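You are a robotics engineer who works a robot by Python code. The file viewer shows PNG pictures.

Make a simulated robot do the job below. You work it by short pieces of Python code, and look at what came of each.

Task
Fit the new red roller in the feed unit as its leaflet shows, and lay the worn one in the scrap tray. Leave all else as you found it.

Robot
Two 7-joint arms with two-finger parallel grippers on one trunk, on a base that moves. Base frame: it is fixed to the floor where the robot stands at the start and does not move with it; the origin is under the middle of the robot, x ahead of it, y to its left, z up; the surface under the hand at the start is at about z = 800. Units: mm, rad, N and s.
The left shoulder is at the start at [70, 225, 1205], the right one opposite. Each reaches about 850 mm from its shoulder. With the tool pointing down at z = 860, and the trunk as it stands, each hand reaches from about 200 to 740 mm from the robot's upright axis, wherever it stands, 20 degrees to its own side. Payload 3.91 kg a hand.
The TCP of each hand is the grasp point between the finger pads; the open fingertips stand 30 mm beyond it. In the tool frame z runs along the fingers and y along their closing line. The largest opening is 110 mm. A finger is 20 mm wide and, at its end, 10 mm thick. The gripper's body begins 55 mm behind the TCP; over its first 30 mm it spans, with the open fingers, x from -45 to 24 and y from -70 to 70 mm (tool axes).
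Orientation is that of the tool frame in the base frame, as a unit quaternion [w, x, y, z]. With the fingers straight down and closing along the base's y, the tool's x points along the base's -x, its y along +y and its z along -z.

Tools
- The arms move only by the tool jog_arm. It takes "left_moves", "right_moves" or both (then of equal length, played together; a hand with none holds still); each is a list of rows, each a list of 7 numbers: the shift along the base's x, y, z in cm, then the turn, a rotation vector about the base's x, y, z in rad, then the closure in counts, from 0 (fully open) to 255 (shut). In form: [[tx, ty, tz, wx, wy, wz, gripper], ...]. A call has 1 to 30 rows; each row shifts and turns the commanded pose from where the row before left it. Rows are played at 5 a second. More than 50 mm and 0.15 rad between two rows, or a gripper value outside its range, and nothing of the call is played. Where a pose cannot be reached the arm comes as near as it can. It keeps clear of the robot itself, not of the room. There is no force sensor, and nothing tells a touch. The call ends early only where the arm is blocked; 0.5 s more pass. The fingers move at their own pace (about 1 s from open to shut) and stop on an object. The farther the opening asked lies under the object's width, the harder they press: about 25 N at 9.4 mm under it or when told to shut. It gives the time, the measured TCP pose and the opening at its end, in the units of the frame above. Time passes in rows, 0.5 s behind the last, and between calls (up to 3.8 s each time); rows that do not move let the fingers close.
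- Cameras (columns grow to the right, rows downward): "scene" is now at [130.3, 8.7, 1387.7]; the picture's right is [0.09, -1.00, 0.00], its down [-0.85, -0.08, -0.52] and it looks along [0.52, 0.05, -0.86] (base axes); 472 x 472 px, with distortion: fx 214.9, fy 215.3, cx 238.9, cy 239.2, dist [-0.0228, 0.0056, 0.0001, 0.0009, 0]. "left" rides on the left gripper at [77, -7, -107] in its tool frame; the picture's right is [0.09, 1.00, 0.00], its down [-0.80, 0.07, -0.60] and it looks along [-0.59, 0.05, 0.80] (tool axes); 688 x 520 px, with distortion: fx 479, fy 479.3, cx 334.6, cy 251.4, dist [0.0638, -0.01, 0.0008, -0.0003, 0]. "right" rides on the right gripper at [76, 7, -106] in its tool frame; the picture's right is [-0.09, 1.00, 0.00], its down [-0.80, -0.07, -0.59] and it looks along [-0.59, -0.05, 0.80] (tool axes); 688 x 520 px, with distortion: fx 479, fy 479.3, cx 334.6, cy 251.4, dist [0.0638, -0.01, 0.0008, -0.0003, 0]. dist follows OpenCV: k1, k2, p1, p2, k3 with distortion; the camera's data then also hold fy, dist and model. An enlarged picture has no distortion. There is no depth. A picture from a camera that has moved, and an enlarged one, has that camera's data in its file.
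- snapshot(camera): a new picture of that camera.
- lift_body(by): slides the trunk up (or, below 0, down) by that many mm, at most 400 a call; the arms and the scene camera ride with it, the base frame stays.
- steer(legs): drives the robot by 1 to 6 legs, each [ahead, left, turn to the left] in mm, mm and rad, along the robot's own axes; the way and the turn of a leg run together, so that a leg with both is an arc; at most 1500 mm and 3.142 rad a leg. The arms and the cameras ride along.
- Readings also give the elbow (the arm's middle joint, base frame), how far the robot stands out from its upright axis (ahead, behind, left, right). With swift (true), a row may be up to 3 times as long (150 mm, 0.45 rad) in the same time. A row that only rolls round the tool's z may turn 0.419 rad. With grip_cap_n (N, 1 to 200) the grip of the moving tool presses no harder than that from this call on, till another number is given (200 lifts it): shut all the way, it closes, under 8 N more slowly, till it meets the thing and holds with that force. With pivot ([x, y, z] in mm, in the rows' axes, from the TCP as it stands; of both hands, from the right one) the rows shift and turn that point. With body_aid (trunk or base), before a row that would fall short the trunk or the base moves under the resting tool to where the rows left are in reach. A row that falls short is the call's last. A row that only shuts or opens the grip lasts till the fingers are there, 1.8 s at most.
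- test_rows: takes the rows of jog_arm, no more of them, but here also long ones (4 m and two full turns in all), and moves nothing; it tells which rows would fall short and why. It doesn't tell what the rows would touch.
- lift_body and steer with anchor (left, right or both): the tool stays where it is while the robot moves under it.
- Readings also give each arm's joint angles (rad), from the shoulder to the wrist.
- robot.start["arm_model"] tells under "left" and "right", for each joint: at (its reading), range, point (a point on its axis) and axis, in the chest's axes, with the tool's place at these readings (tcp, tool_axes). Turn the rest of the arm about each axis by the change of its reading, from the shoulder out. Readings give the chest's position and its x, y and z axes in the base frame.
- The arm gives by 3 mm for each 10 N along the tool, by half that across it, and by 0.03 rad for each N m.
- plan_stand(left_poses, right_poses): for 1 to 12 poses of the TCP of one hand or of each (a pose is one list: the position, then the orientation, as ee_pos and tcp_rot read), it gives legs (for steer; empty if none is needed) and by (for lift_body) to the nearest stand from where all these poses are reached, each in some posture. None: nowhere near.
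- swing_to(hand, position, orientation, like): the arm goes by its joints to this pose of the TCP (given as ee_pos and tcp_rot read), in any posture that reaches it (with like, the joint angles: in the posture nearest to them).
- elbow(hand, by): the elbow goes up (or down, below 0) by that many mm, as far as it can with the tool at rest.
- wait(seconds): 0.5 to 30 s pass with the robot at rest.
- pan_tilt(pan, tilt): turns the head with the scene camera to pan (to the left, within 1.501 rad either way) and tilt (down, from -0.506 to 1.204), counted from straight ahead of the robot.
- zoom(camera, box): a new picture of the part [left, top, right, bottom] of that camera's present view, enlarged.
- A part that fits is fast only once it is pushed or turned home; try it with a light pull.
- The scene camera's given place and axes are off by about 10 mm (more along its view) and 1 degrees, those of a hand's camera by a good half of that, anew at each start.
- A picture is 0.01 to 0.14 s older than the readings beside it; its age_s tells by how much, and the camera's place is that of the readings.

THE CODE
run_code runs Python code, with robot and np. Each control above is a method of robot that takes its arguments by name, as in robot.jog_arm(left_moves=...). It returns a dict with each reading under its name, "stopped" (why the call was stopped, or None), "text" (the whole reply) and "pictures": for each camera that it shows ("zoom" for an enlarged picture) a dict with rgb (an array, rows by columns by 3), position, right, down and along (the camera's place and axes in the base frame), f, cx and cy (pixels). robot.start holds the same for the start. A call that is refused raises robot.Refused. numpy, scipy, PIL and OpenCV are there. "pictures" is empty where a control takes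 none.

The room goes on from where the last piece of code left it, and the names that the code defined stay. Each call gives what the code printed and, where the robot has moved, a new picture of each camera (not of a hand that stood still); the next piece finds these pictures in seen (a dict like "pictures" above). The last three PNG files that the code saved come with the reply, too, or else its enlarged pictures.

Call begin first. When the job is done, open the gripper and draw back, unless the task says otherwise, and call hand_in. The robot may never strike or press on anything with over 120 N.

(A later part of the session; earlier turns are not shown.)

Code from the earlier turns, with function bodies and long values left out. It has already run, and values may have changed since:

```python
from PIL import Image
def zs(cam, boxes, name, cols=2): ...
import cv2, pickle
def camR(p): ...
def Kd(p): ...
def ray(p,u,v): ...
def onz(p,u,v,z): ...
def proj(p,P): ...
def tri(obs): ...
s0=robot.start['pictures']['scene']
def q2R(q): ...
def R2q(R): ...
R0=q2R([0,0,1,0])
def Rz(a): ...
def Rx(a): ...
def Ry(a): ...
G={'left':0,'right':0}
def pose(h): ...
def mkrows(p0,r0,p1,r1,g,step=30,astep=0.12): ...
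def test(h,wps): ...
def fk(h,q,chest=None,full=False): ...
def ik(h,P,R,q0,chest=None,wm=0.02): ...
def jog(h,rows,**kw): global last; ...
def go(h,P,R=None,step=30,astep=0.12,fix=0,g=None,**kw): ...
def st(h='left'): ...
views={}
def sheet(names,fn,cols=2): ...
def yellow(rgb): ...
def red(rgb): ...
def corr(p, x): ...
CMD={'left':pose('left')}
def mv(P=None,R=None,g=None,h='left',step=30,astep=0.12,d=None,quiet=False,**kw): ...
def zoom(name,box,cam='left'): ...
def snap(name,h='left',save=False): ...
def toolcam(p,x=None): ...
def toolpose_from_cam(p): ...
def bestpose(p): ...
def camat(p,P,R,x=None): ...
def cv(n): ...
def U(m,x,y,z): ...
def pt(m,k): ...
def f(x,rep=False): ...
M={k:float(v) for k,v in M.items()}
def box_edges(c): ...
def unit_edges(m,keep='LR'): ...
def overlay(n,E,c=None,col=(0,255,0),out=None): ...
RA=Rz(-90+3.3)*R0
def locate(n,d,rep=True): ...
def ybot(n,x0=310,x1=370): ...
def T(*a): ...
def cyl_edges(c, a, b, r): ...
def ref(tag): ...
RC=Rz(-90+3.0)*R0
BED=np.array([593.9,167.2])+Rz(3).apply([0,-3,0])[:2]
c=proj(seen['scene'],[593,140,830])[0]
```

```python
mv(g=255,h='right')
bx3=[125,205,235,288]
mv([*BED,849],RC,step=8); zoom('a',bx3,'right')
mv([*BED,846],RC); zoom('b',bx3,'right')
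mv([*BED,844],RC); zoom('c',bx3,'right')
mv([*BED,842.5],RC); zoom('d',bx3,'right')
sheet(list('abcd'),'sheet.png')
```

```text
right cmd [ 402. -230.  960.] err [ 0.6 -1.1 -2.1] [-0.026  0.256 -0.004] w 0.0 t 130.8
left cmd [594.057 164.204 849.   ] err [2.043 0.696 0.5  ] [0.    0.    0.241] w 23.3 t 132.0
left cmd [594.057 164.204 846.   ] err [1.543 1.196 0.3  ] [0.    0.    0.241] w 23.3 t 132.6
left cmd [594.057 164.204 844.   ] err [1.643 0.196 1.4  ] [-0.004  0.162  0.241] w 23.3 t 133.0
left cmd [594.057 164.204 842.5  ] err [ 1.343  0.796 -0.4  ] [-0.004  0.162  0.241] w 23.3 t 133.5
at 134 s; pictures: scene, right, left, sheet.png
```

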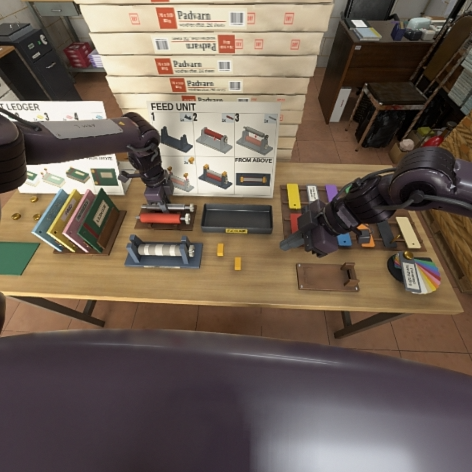

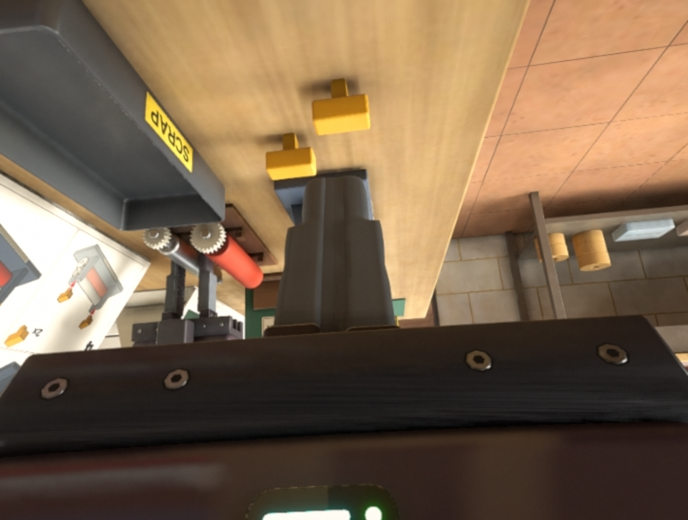

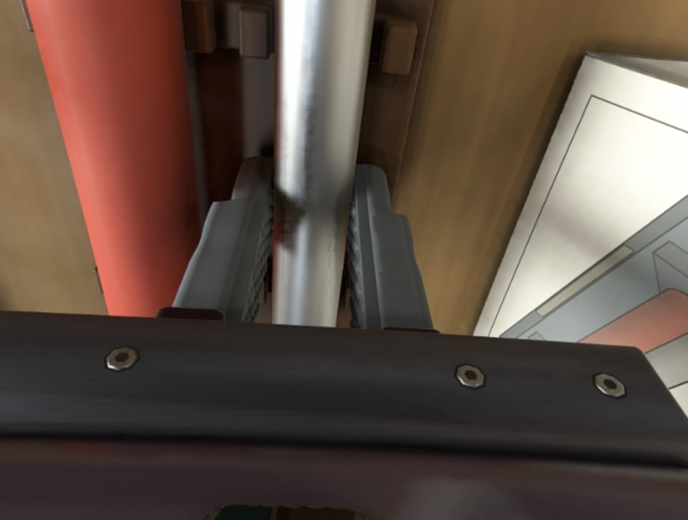

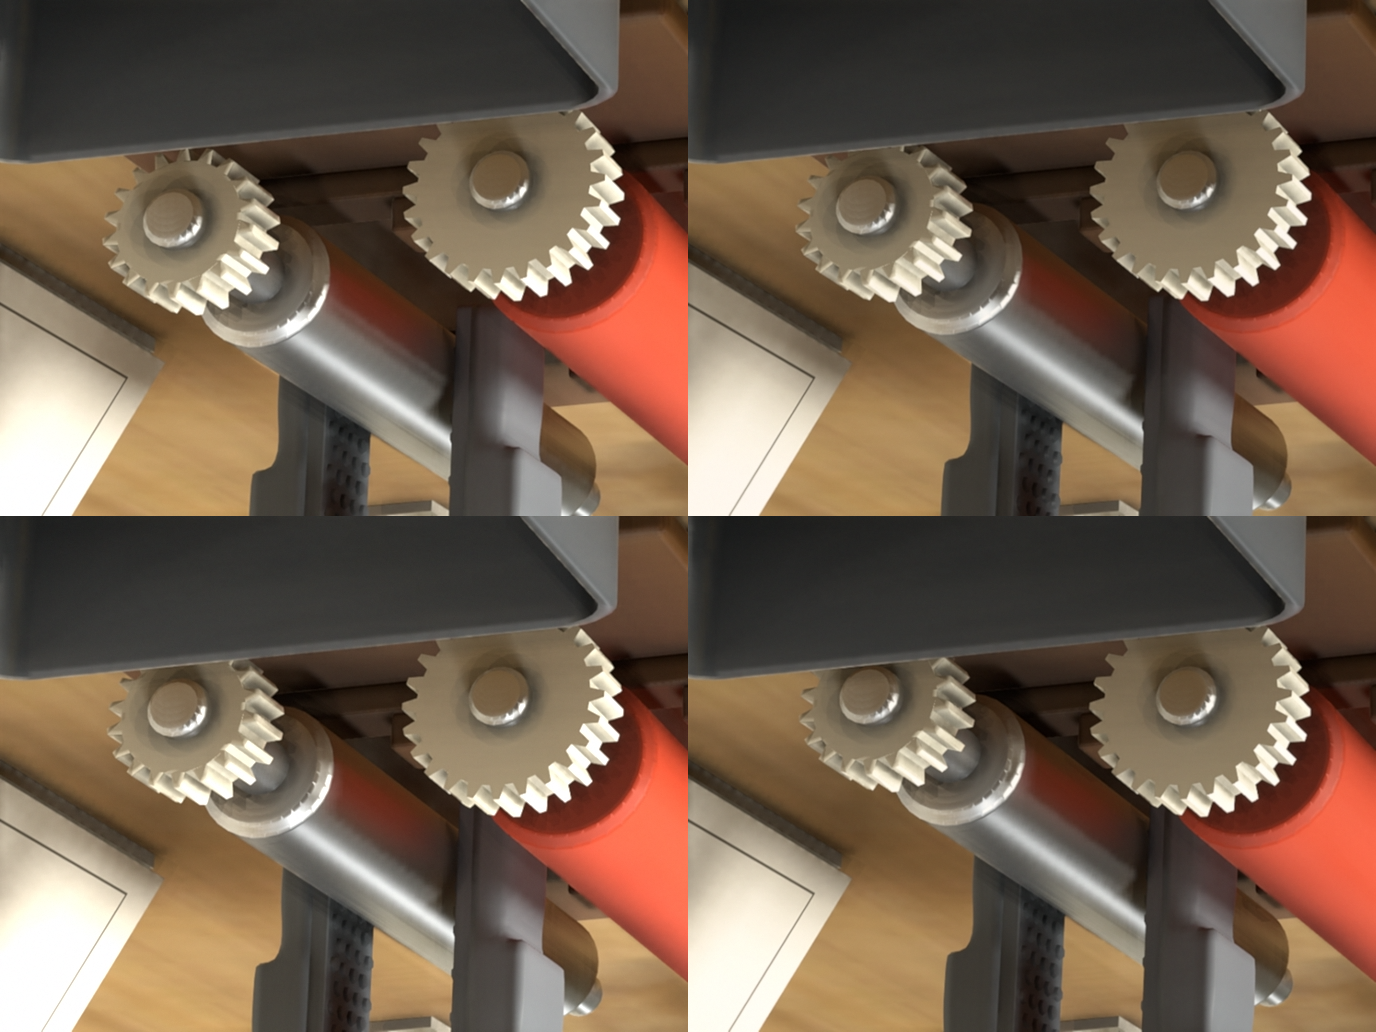

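```python
def track(n0,n1,box):
    a=cv2.cvtColor(views[n0]['rgb'],cv2.COLOR_RGB2GRAY); b=cv2.cvtColor(views[n1]['rgb'],cv2.COLOR_RGB2GRAY)
    t=a[box[1]:box[3],box[0]:box[2]]; r=cv2.matchTemplate(b,t,cv2.TM_CCOEFF_NORMED); _,mx,_,(x,y)=cv2.minMaxLoc(r)
    def sub(v0,v1,v2): return 0.5*(v0-v2)/(v0-2*v1+v2)
    dx=sub(*r[y,x-1:x+2]) if 0<x<r.shape[1]-1 else 0; dy=sub(*r[y-1:y+2,x]) if 0<y<r.shape[0]-1 else 0
    return np.array([x+dx-box[0],y+dy-box[1],mx])
mv([*BED,841],RC); zoom('e',bx3,'right')
print(track('d','e',[140,145,225,220]),track('d','e',[490,390,570,450]),track('d','e',[560,440,620,510]))
sheet(list('de'),'sheet.png')
```

```text
left cmd [594.057 164.204 841.   ] err [1.843 0.696 0.8  ] [-0.004  0.162  0.241] w 23.3 t 133.9
[-3.206 -1.066  0.967] [-2.642 -2.113  0.997] [-2.391 -1.783  0.991]
at 134 s; pictures: scene, sheet.png
```

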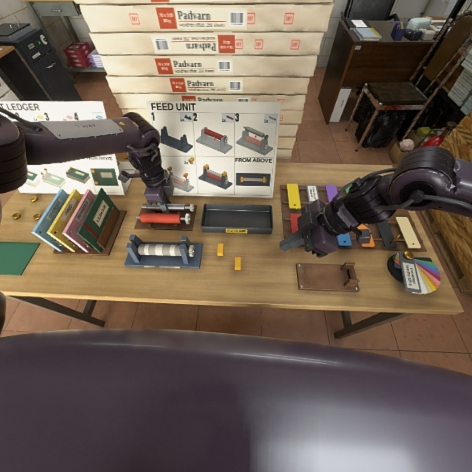

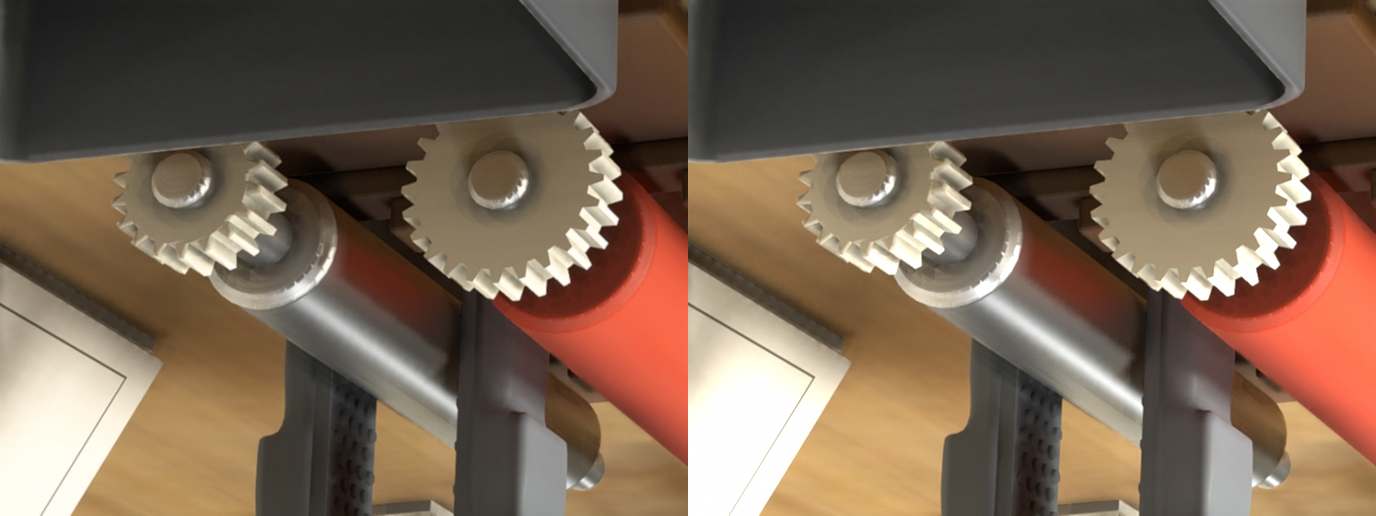

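```python
mv([*BED,841.6],RC); STbed=CMD['left'][0].copy()
jog('left',[[0,0,0,0,0,0,g] for g in (210,200,190,180,172)]); G['left']=172
last=robot.wait(seconds=1.0)
zoom('f',bx3,'right'); snap('v41'); print(last['left_grip_width'],track('e','f',[140,145,225,220]))
mv([*BED,900],RC,step=12); snap('v42'); zoom('g',bx3,'right')
mv([*BED,950],RC); mv(g=0,h='right')
sheet(['f','g','v41','v42'],'sheet.png')
```

```text
left cmd [594.057 164.204 841.6  ] err [1.843 0.696 0.2  ] [0.    0.    0.241] w 23.3 t 134.1
36.2 [ 2.034 -0.659  0.963]
left cmd [594.057 164.204 900.   ] err [ 1.243  0.396 -0.9  ] [-0.004  0.162  0.079] w 36.2 t 138.5
left cmd [594.057 164.204 950.   ] err [ 2.943  0.196 -1.9  ] [-0.087  0.241 -0.083] w 36.2 t 139.3
right cmd [ 402. -230.  960.] err [ 0.6 -0.5 -1.1] [0.153 0.077 0.024] w 109.7 t 140.6
at 141 s; pictures: scene, right, left, sheet.png
```

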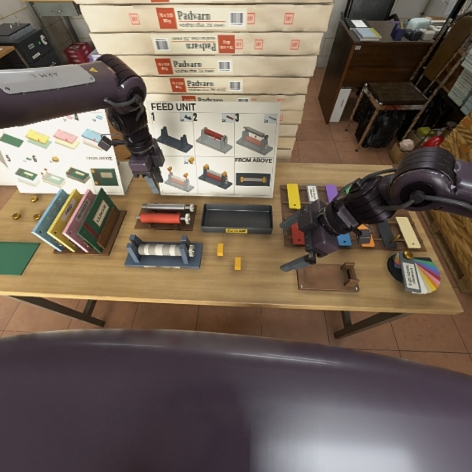

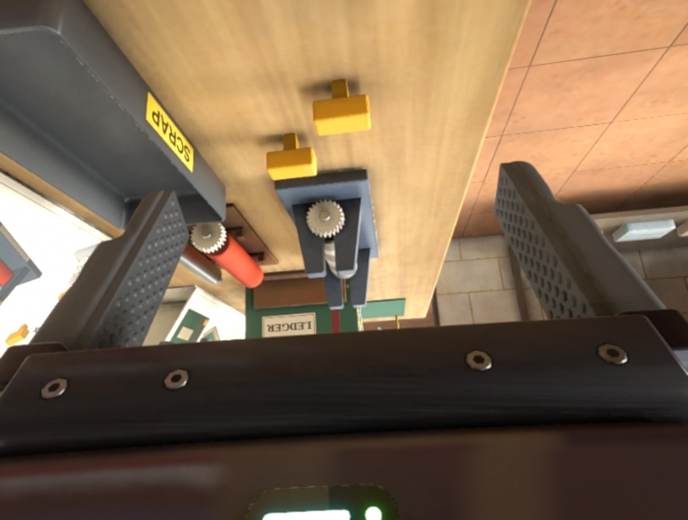

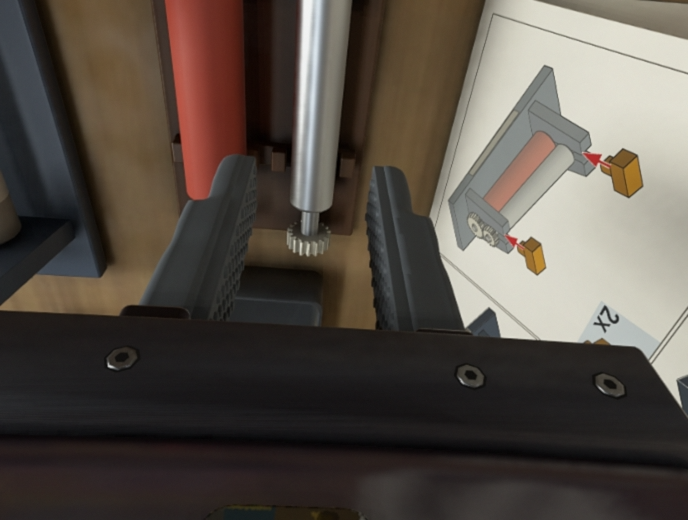

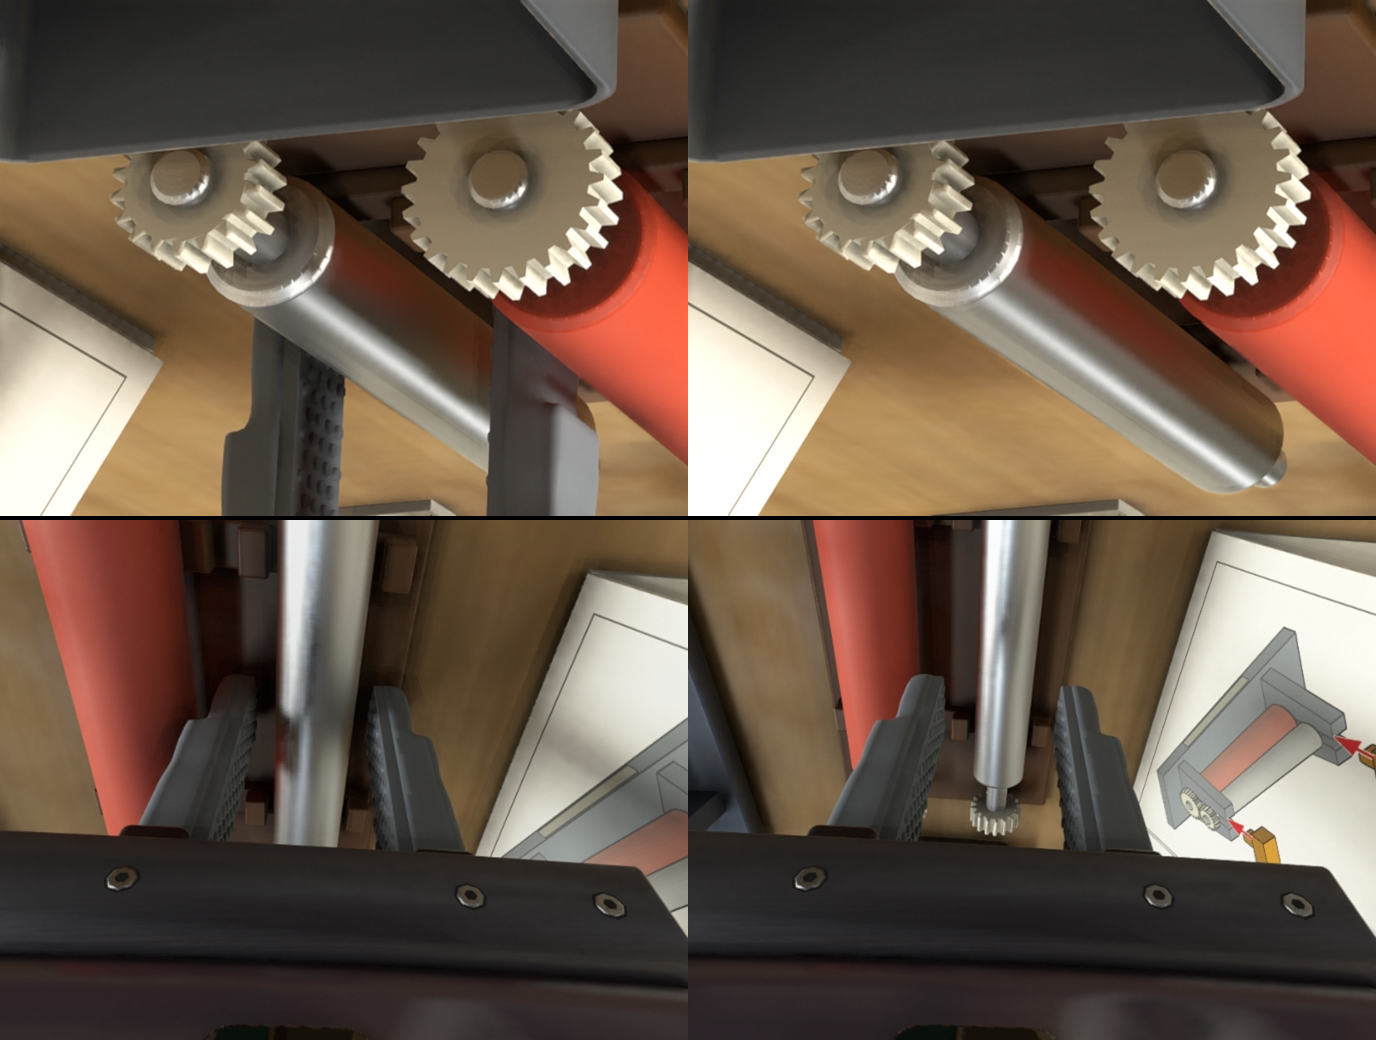

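```python
mv(U(M,0,-3,950),RA,g=135)
mv(U(M,0,-3,900),RA,step=15); snap('v43')
mv(U(M,0,-3,853),RA,step=10); snap('v44')
zoom('z44',[190,0,430,182]); zoom('z44b',[190,150,430,332])
for n in('z44','z44b'):
    c=camat(views[n],*CMD['left'])
    overlay(n,unit_edges(M,'')+cyl_edges(c,U(M,0,-66,M['z1']),U(M,0,66,M['z1']),16),c)
sheet(['z44','z44o','z44b','z44bo'],'sheet.png')
```

```text
left cmd [419.792 126.824 950.   ] err [1.808 0.476 0.8  ] [ 0.   0.  -0.3] w 52.2 t 142.4
left cmd [419.792 126.824 900.   ] err [ 0.008  0.976 -1.3  ] [ 0.153  0.329 -0.221] w 52.2 t 143.6
left cmd [419.792 126.824 853.   ] err [ 0.508  0.276 -1.   ] [ 0.079  0.083 -0.3  ] w 52.2 t 145.0
at 145 s; pictures: scene, left, sheet.png
```

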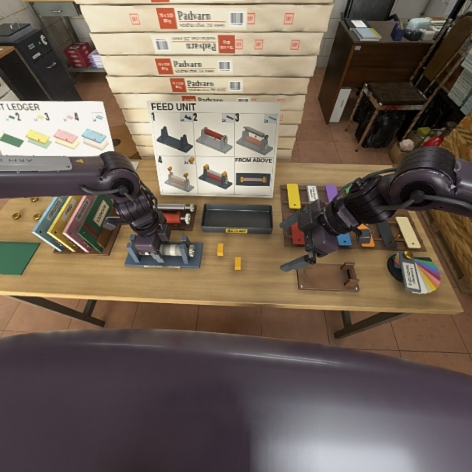

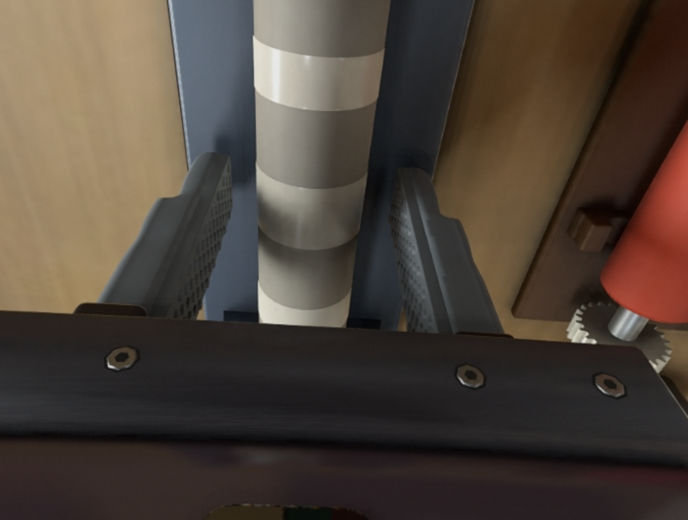

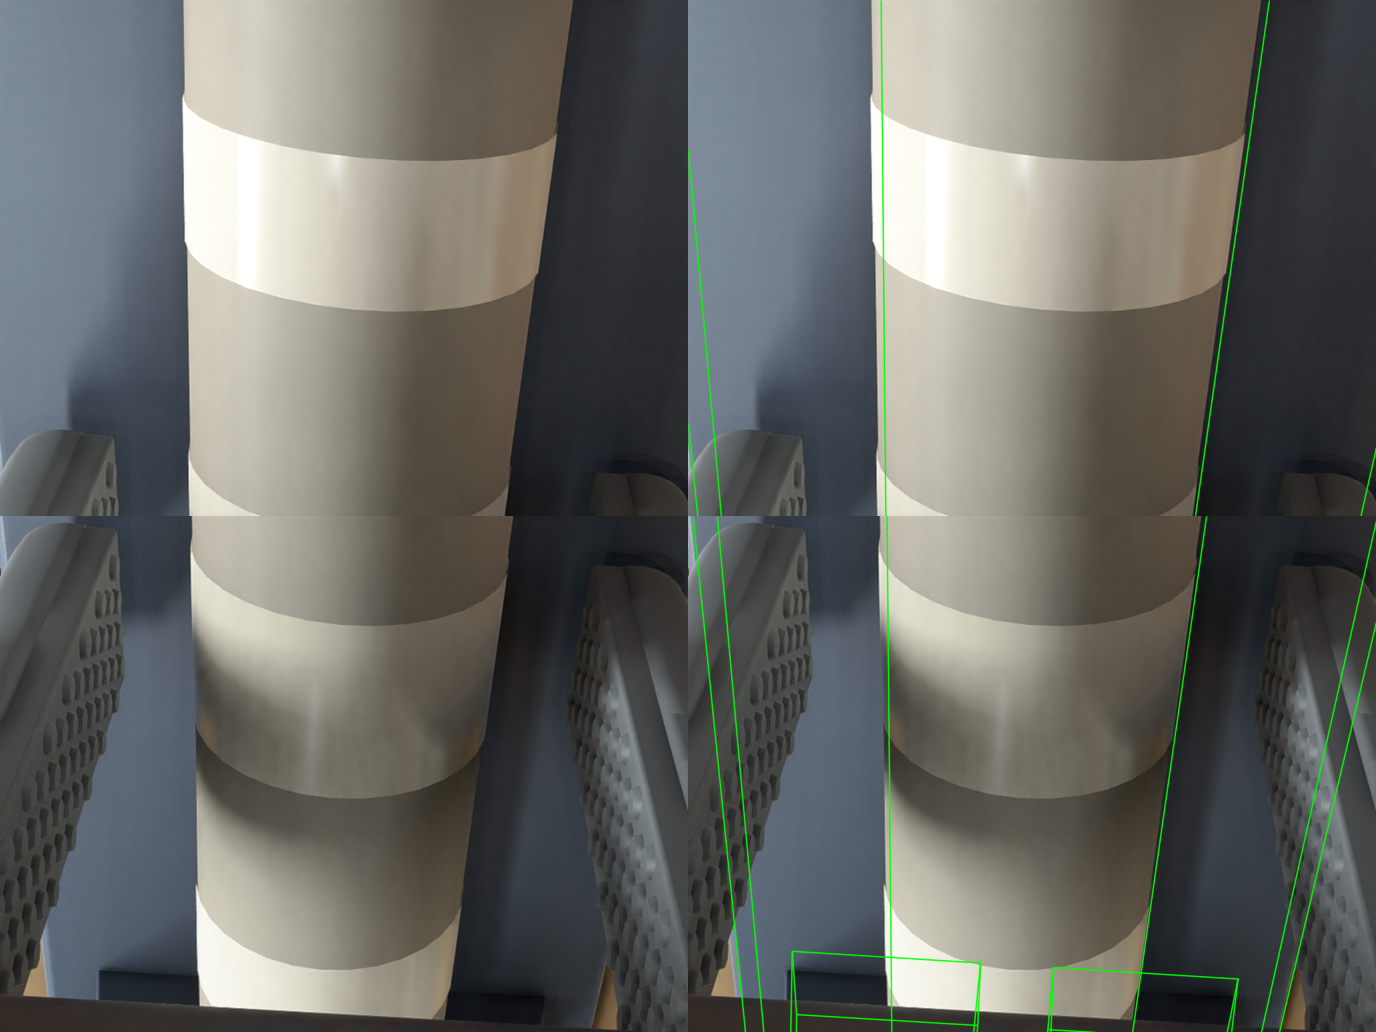

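```python
mv(d=[-0.6,0,0]); WRgrasp=CMD['left'][0].copy(); ref('W_pre')
mv(g=255); ref('W0')
mv(d=[0,0,6],step=2); ref('W6')
mv(d=[0,0,19],step=4); ref('W25')
sheet(['sW0','rW0','sW6','rW6','sW25','rW25'],'sheet.png',2)
```

```text
left cmd [419.192 126.824 853.   ] err [-0.092 -0.124 -0.4  ] [ 0.074  0.245 -0.3  ] w 52.2 t 145.6
left cmd [419.192 126.824 853.   ] err [ 1.008  0.276 -0.5  ] [0.074 0.245 0.024] w 30.7 t 146.5
left cmd [419.192 126.824 859.   ] err [1.108 0.176 0.5  ] [0.153 0.329 0.024] w 30.7 t 147.5
left cmd [419.192 126.824 878.   ] err [ 1.108  1.176 -1.3  ] [ 0.153  0.329 -0.059] w 30.7 t 149.0
at 149 s; pictures: scene, left, sheet.png
```

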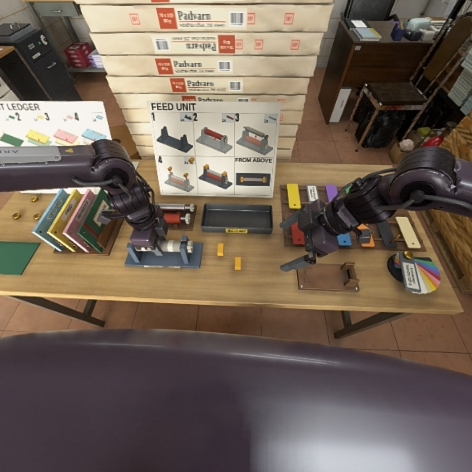

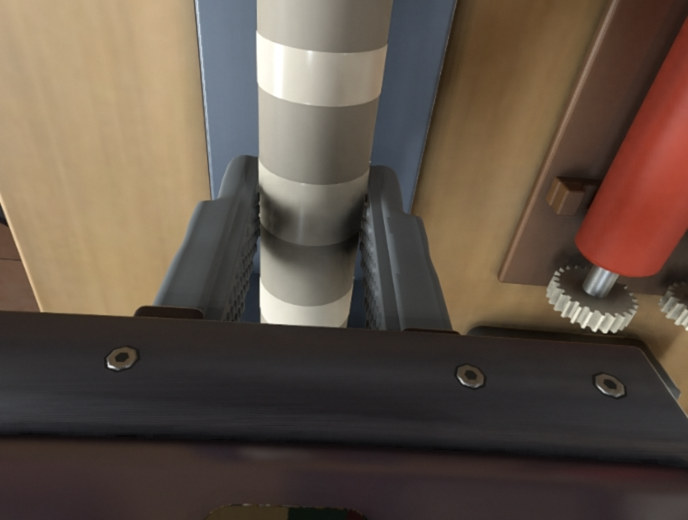

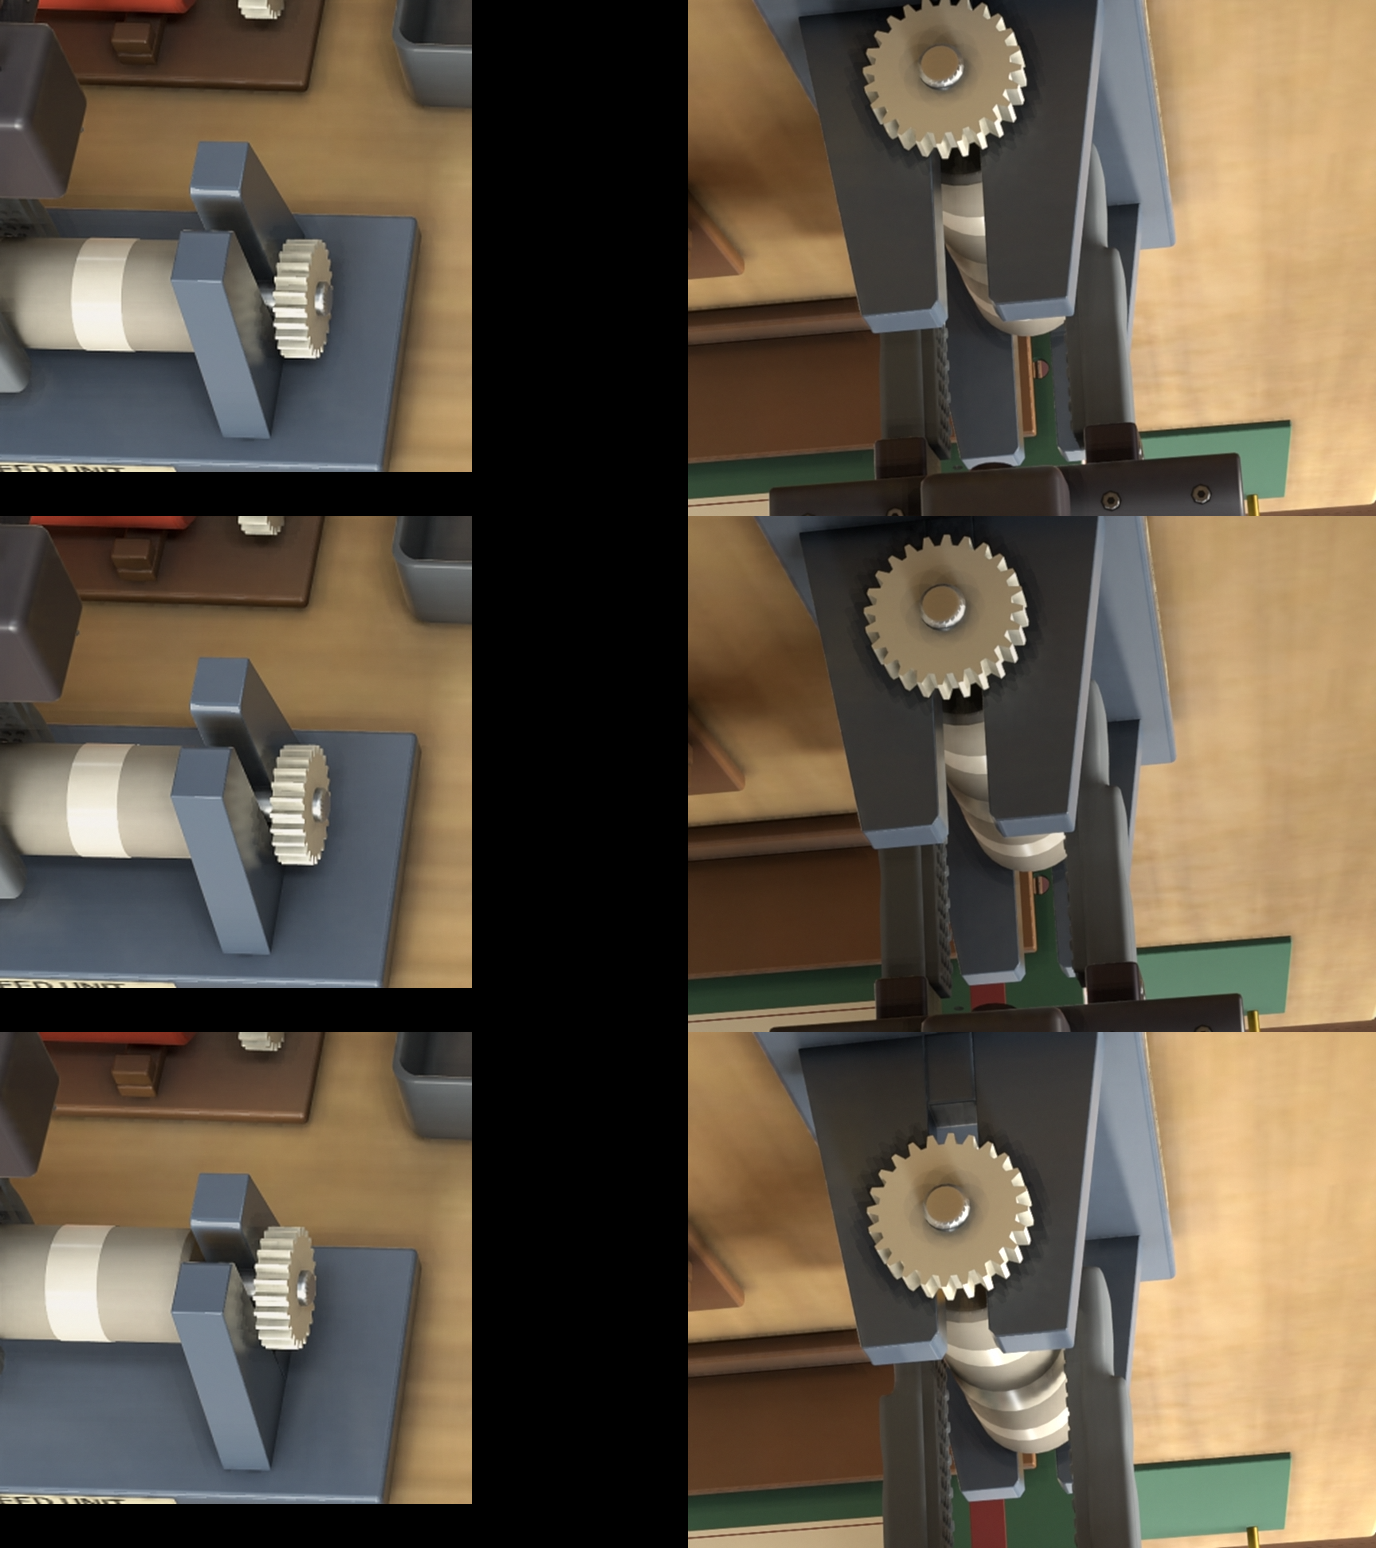

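```python
mv(d=[0,0,22],step=4); ref('W47')
mv(d=[0,0,10],step=4); ref('W57')
mv(d=[0,0,12],step=4); ref('W69'); zoom('sW69full',[110,205,210,285],'scene')
sheet(['sW47','rW47','sW57','rW57','sW69','rW69'],'sheet.png',2)
print(test('left',[([450,100,945],RA),([570,-83,945],RA),([570,-83,842],RA)]))
```

```text
left cmd [419.192 126.824 900.   ] err [ 1.408  0.976 -0.4  ] [ 0.069  0.407 -0.221] w 30.7 t 150.5
left cmd [419.192 126.824 910.   ] err [2.708 1.276 0.3  ] [0.236 0.25  0.103] w 30.7 t 151.6
left cmd [419.192 126.824 922.   ] err [1.008 1.276 0.1  ] [0.157 0.167 0.103] w 30.7 t 152.5
every row is in reach
at 153 s; pictures: scene, left, sheet.png
```

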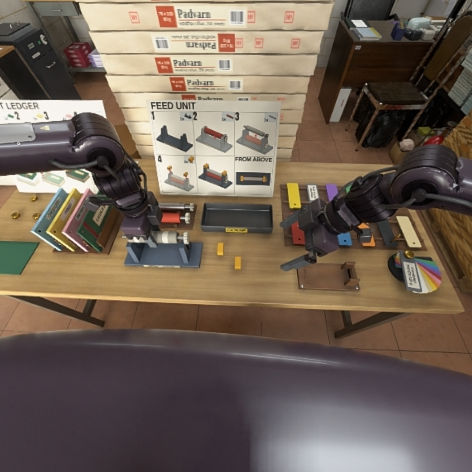

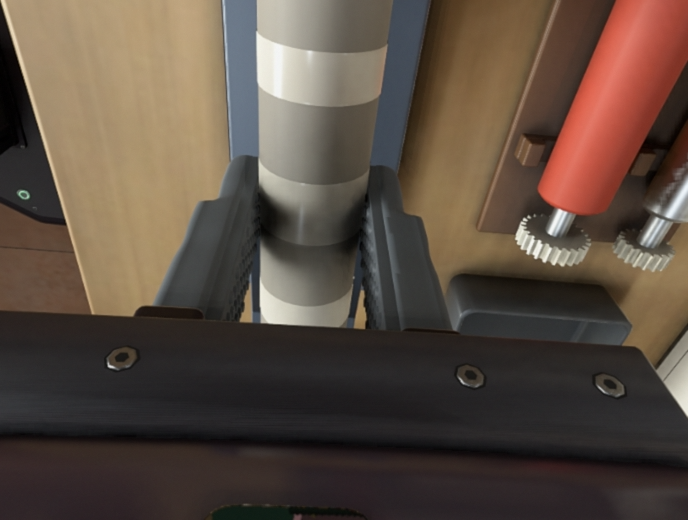

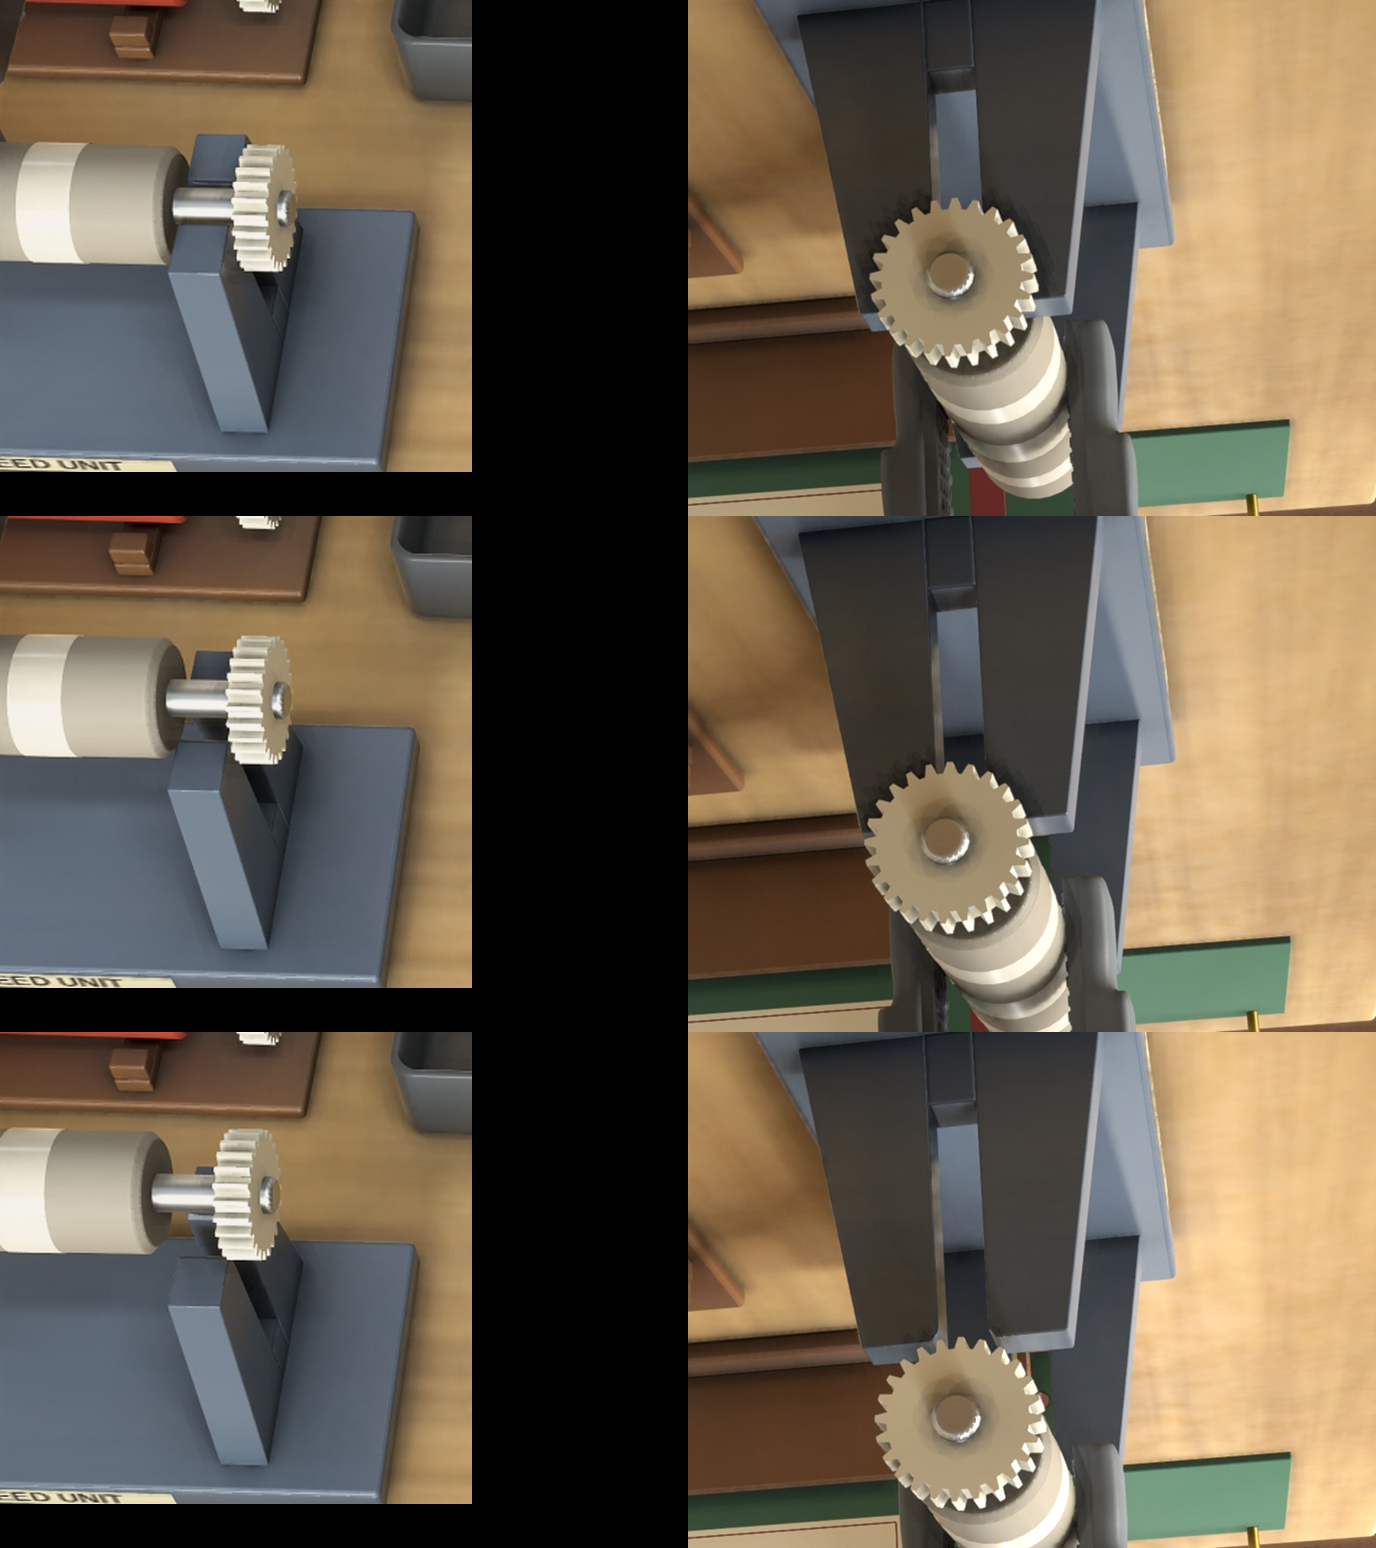

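```python
mv(d=[0,0,23],step=12)
mv([520,100,945],RA,step=20); mv([566,20,945],RA,step=20); snap('v45')
mv([570,-82,930],RA,step=20); snap('v46'); zoom('s46',[185,160,295,260],'scene')
sheet(['v45','v46','s46'],'sheet.png')
```

```text
left cmd [419.192 126.824 945.   ] err [0.408 1.076 1.   ] [0.236 0.25  0.103] w 30.7 t 153.4
left cmd [520. 100. 945.] err [ 2.3 -0.2  0.9] [ 0.083 -0.079 -0.059] w 30.7 t 155.2
left cmd [566.  20. 945.] err [0.6 0.6 2. ] [0.162 0.005 0.103] w 30.7 t 156.8
left cmd [570. -82. 930.] err [ 1.1 -0.6  1.5] [0.162 0.005 0.103] w 30.7 t 158.5
at 159 s; pictures: scene, left, sheet.png
```

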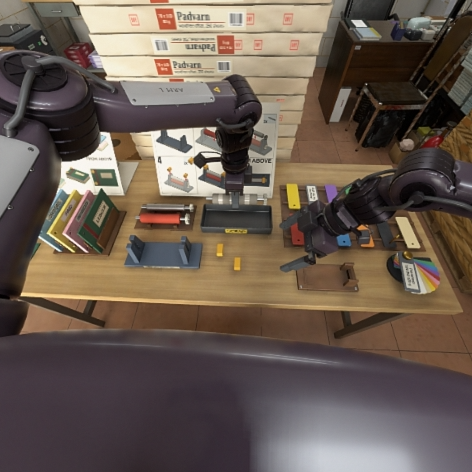

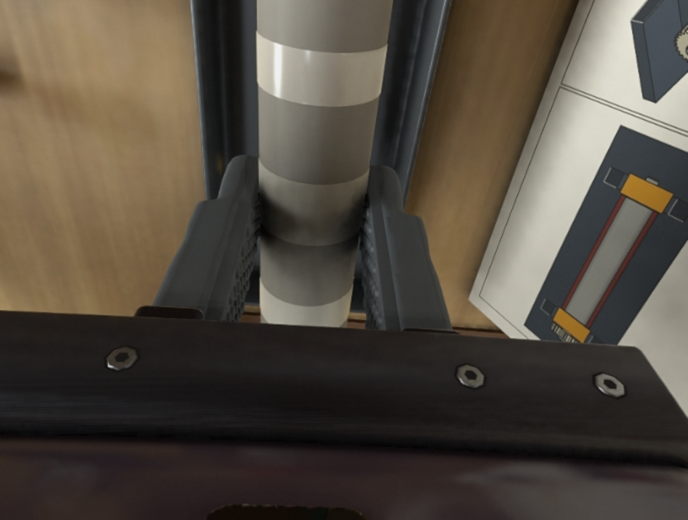

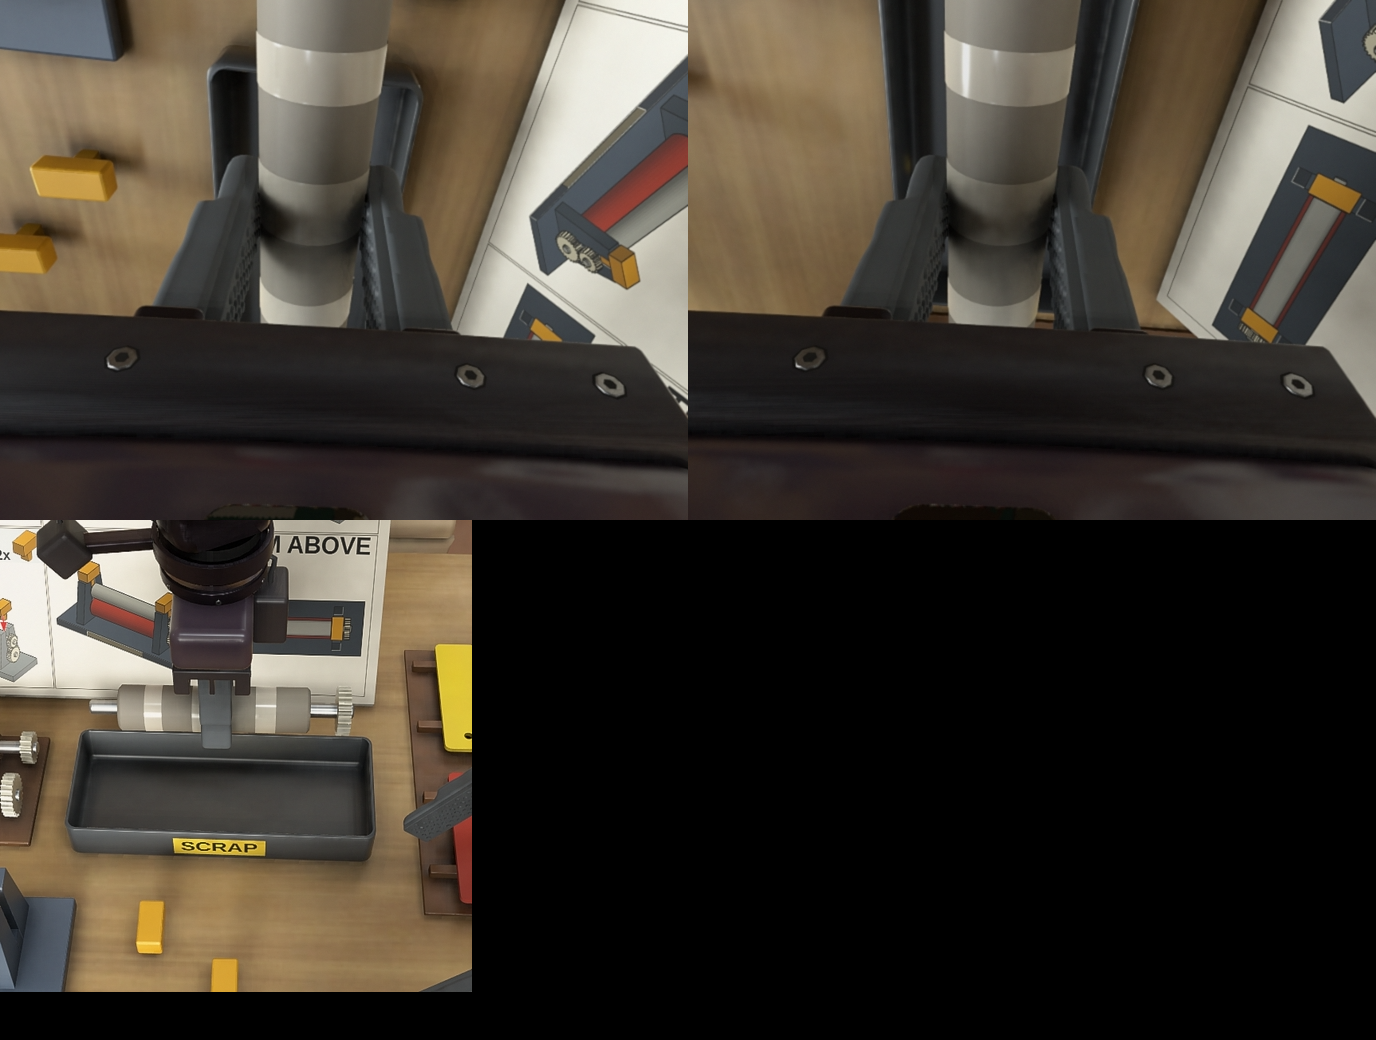

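```python
mv([570,-82,866],RA,step=12); zoom('a',[195,180,280,250],'scene'); snap('r47','right'); snap('v47')
sheet(['a','r47'],'sheet.png')
```

```text
left cmd [570. -82. 866.] err [1.3 0.9 1.7] [0.162 0.005 0.103] w 30.7 t 160.8
at 161 s; pictures: scene, left, sheet.png
```

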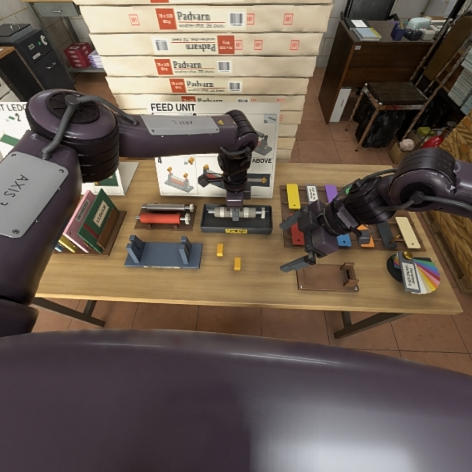

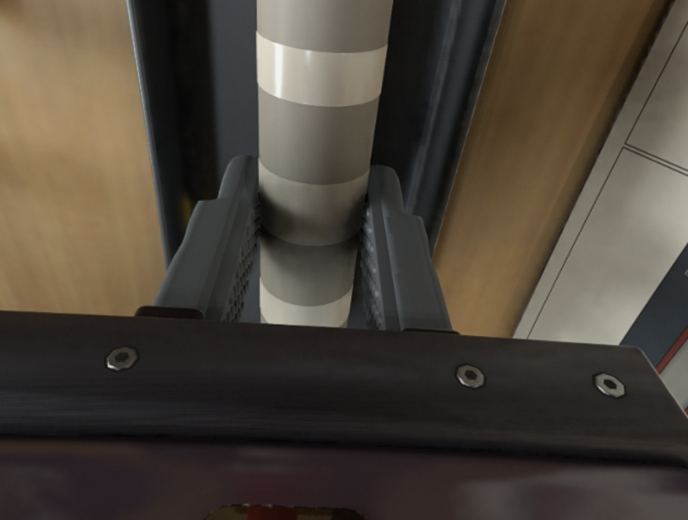

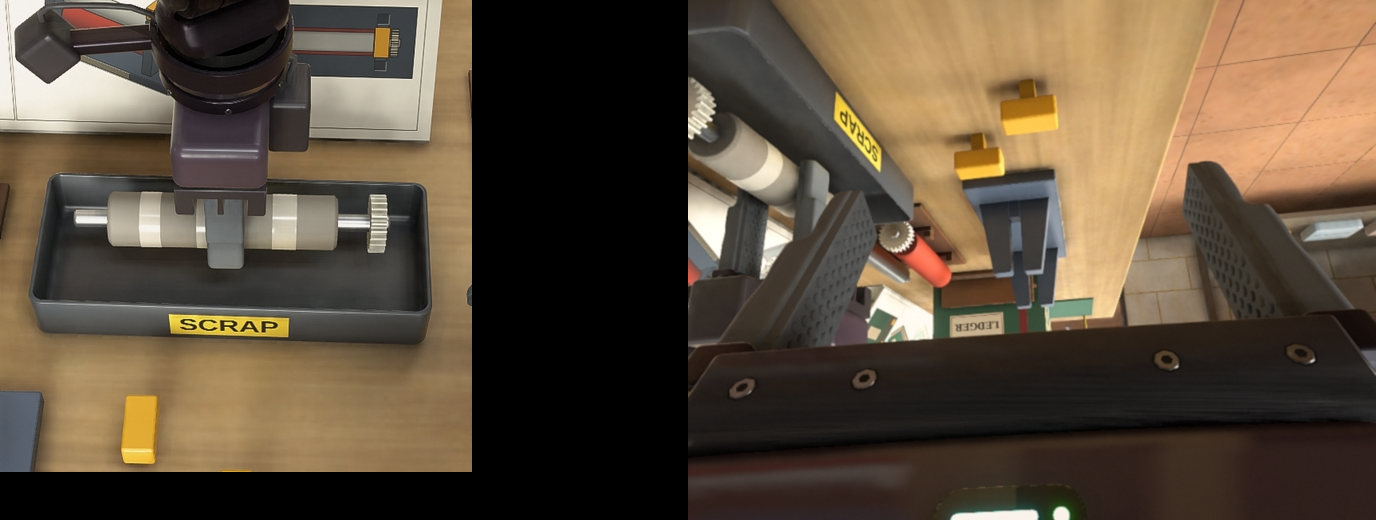

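```python
mv([570,-82,845],RA,step=7)
bx4=[20,130,180,300]; bx5=[235,195,280,240]
zoom('p0',bx4,'right'); zoom('q0',bx5,'scene'); snap('h0')
Image.fromarray(views['p0']['rgb']).save('p0.png')
mv([570,-82,843],RA); zoom('p1',bx4,'right'); zoom('q1',bx5,'scene'); snap('h1')
mv([570,-82,841],RA); zoom('p2',bx4,'right'); zoom('q2',bx5,'scene'); snap('h2')
sheet(['p0','q0','p2','q2'],'sheet.png')
```

```text
left cmd [570. -82. 845.] err [1.7 0.8 1. ] [0.162 0.005 0.024] w 30.7 t 161.9
left cmd [570. -82. 843.] err [2.6 0.8 0.5] [0.162 0.005 0.103] w 30.7 t 162.4
left cmd [570. -82. 841.] err [ 1.9 -0.4 -1.7] [0.162 0.005 0.103] w 30.7 t 163.1
at 163 s; pictures: scene, left, p0.png, sheet.png
```

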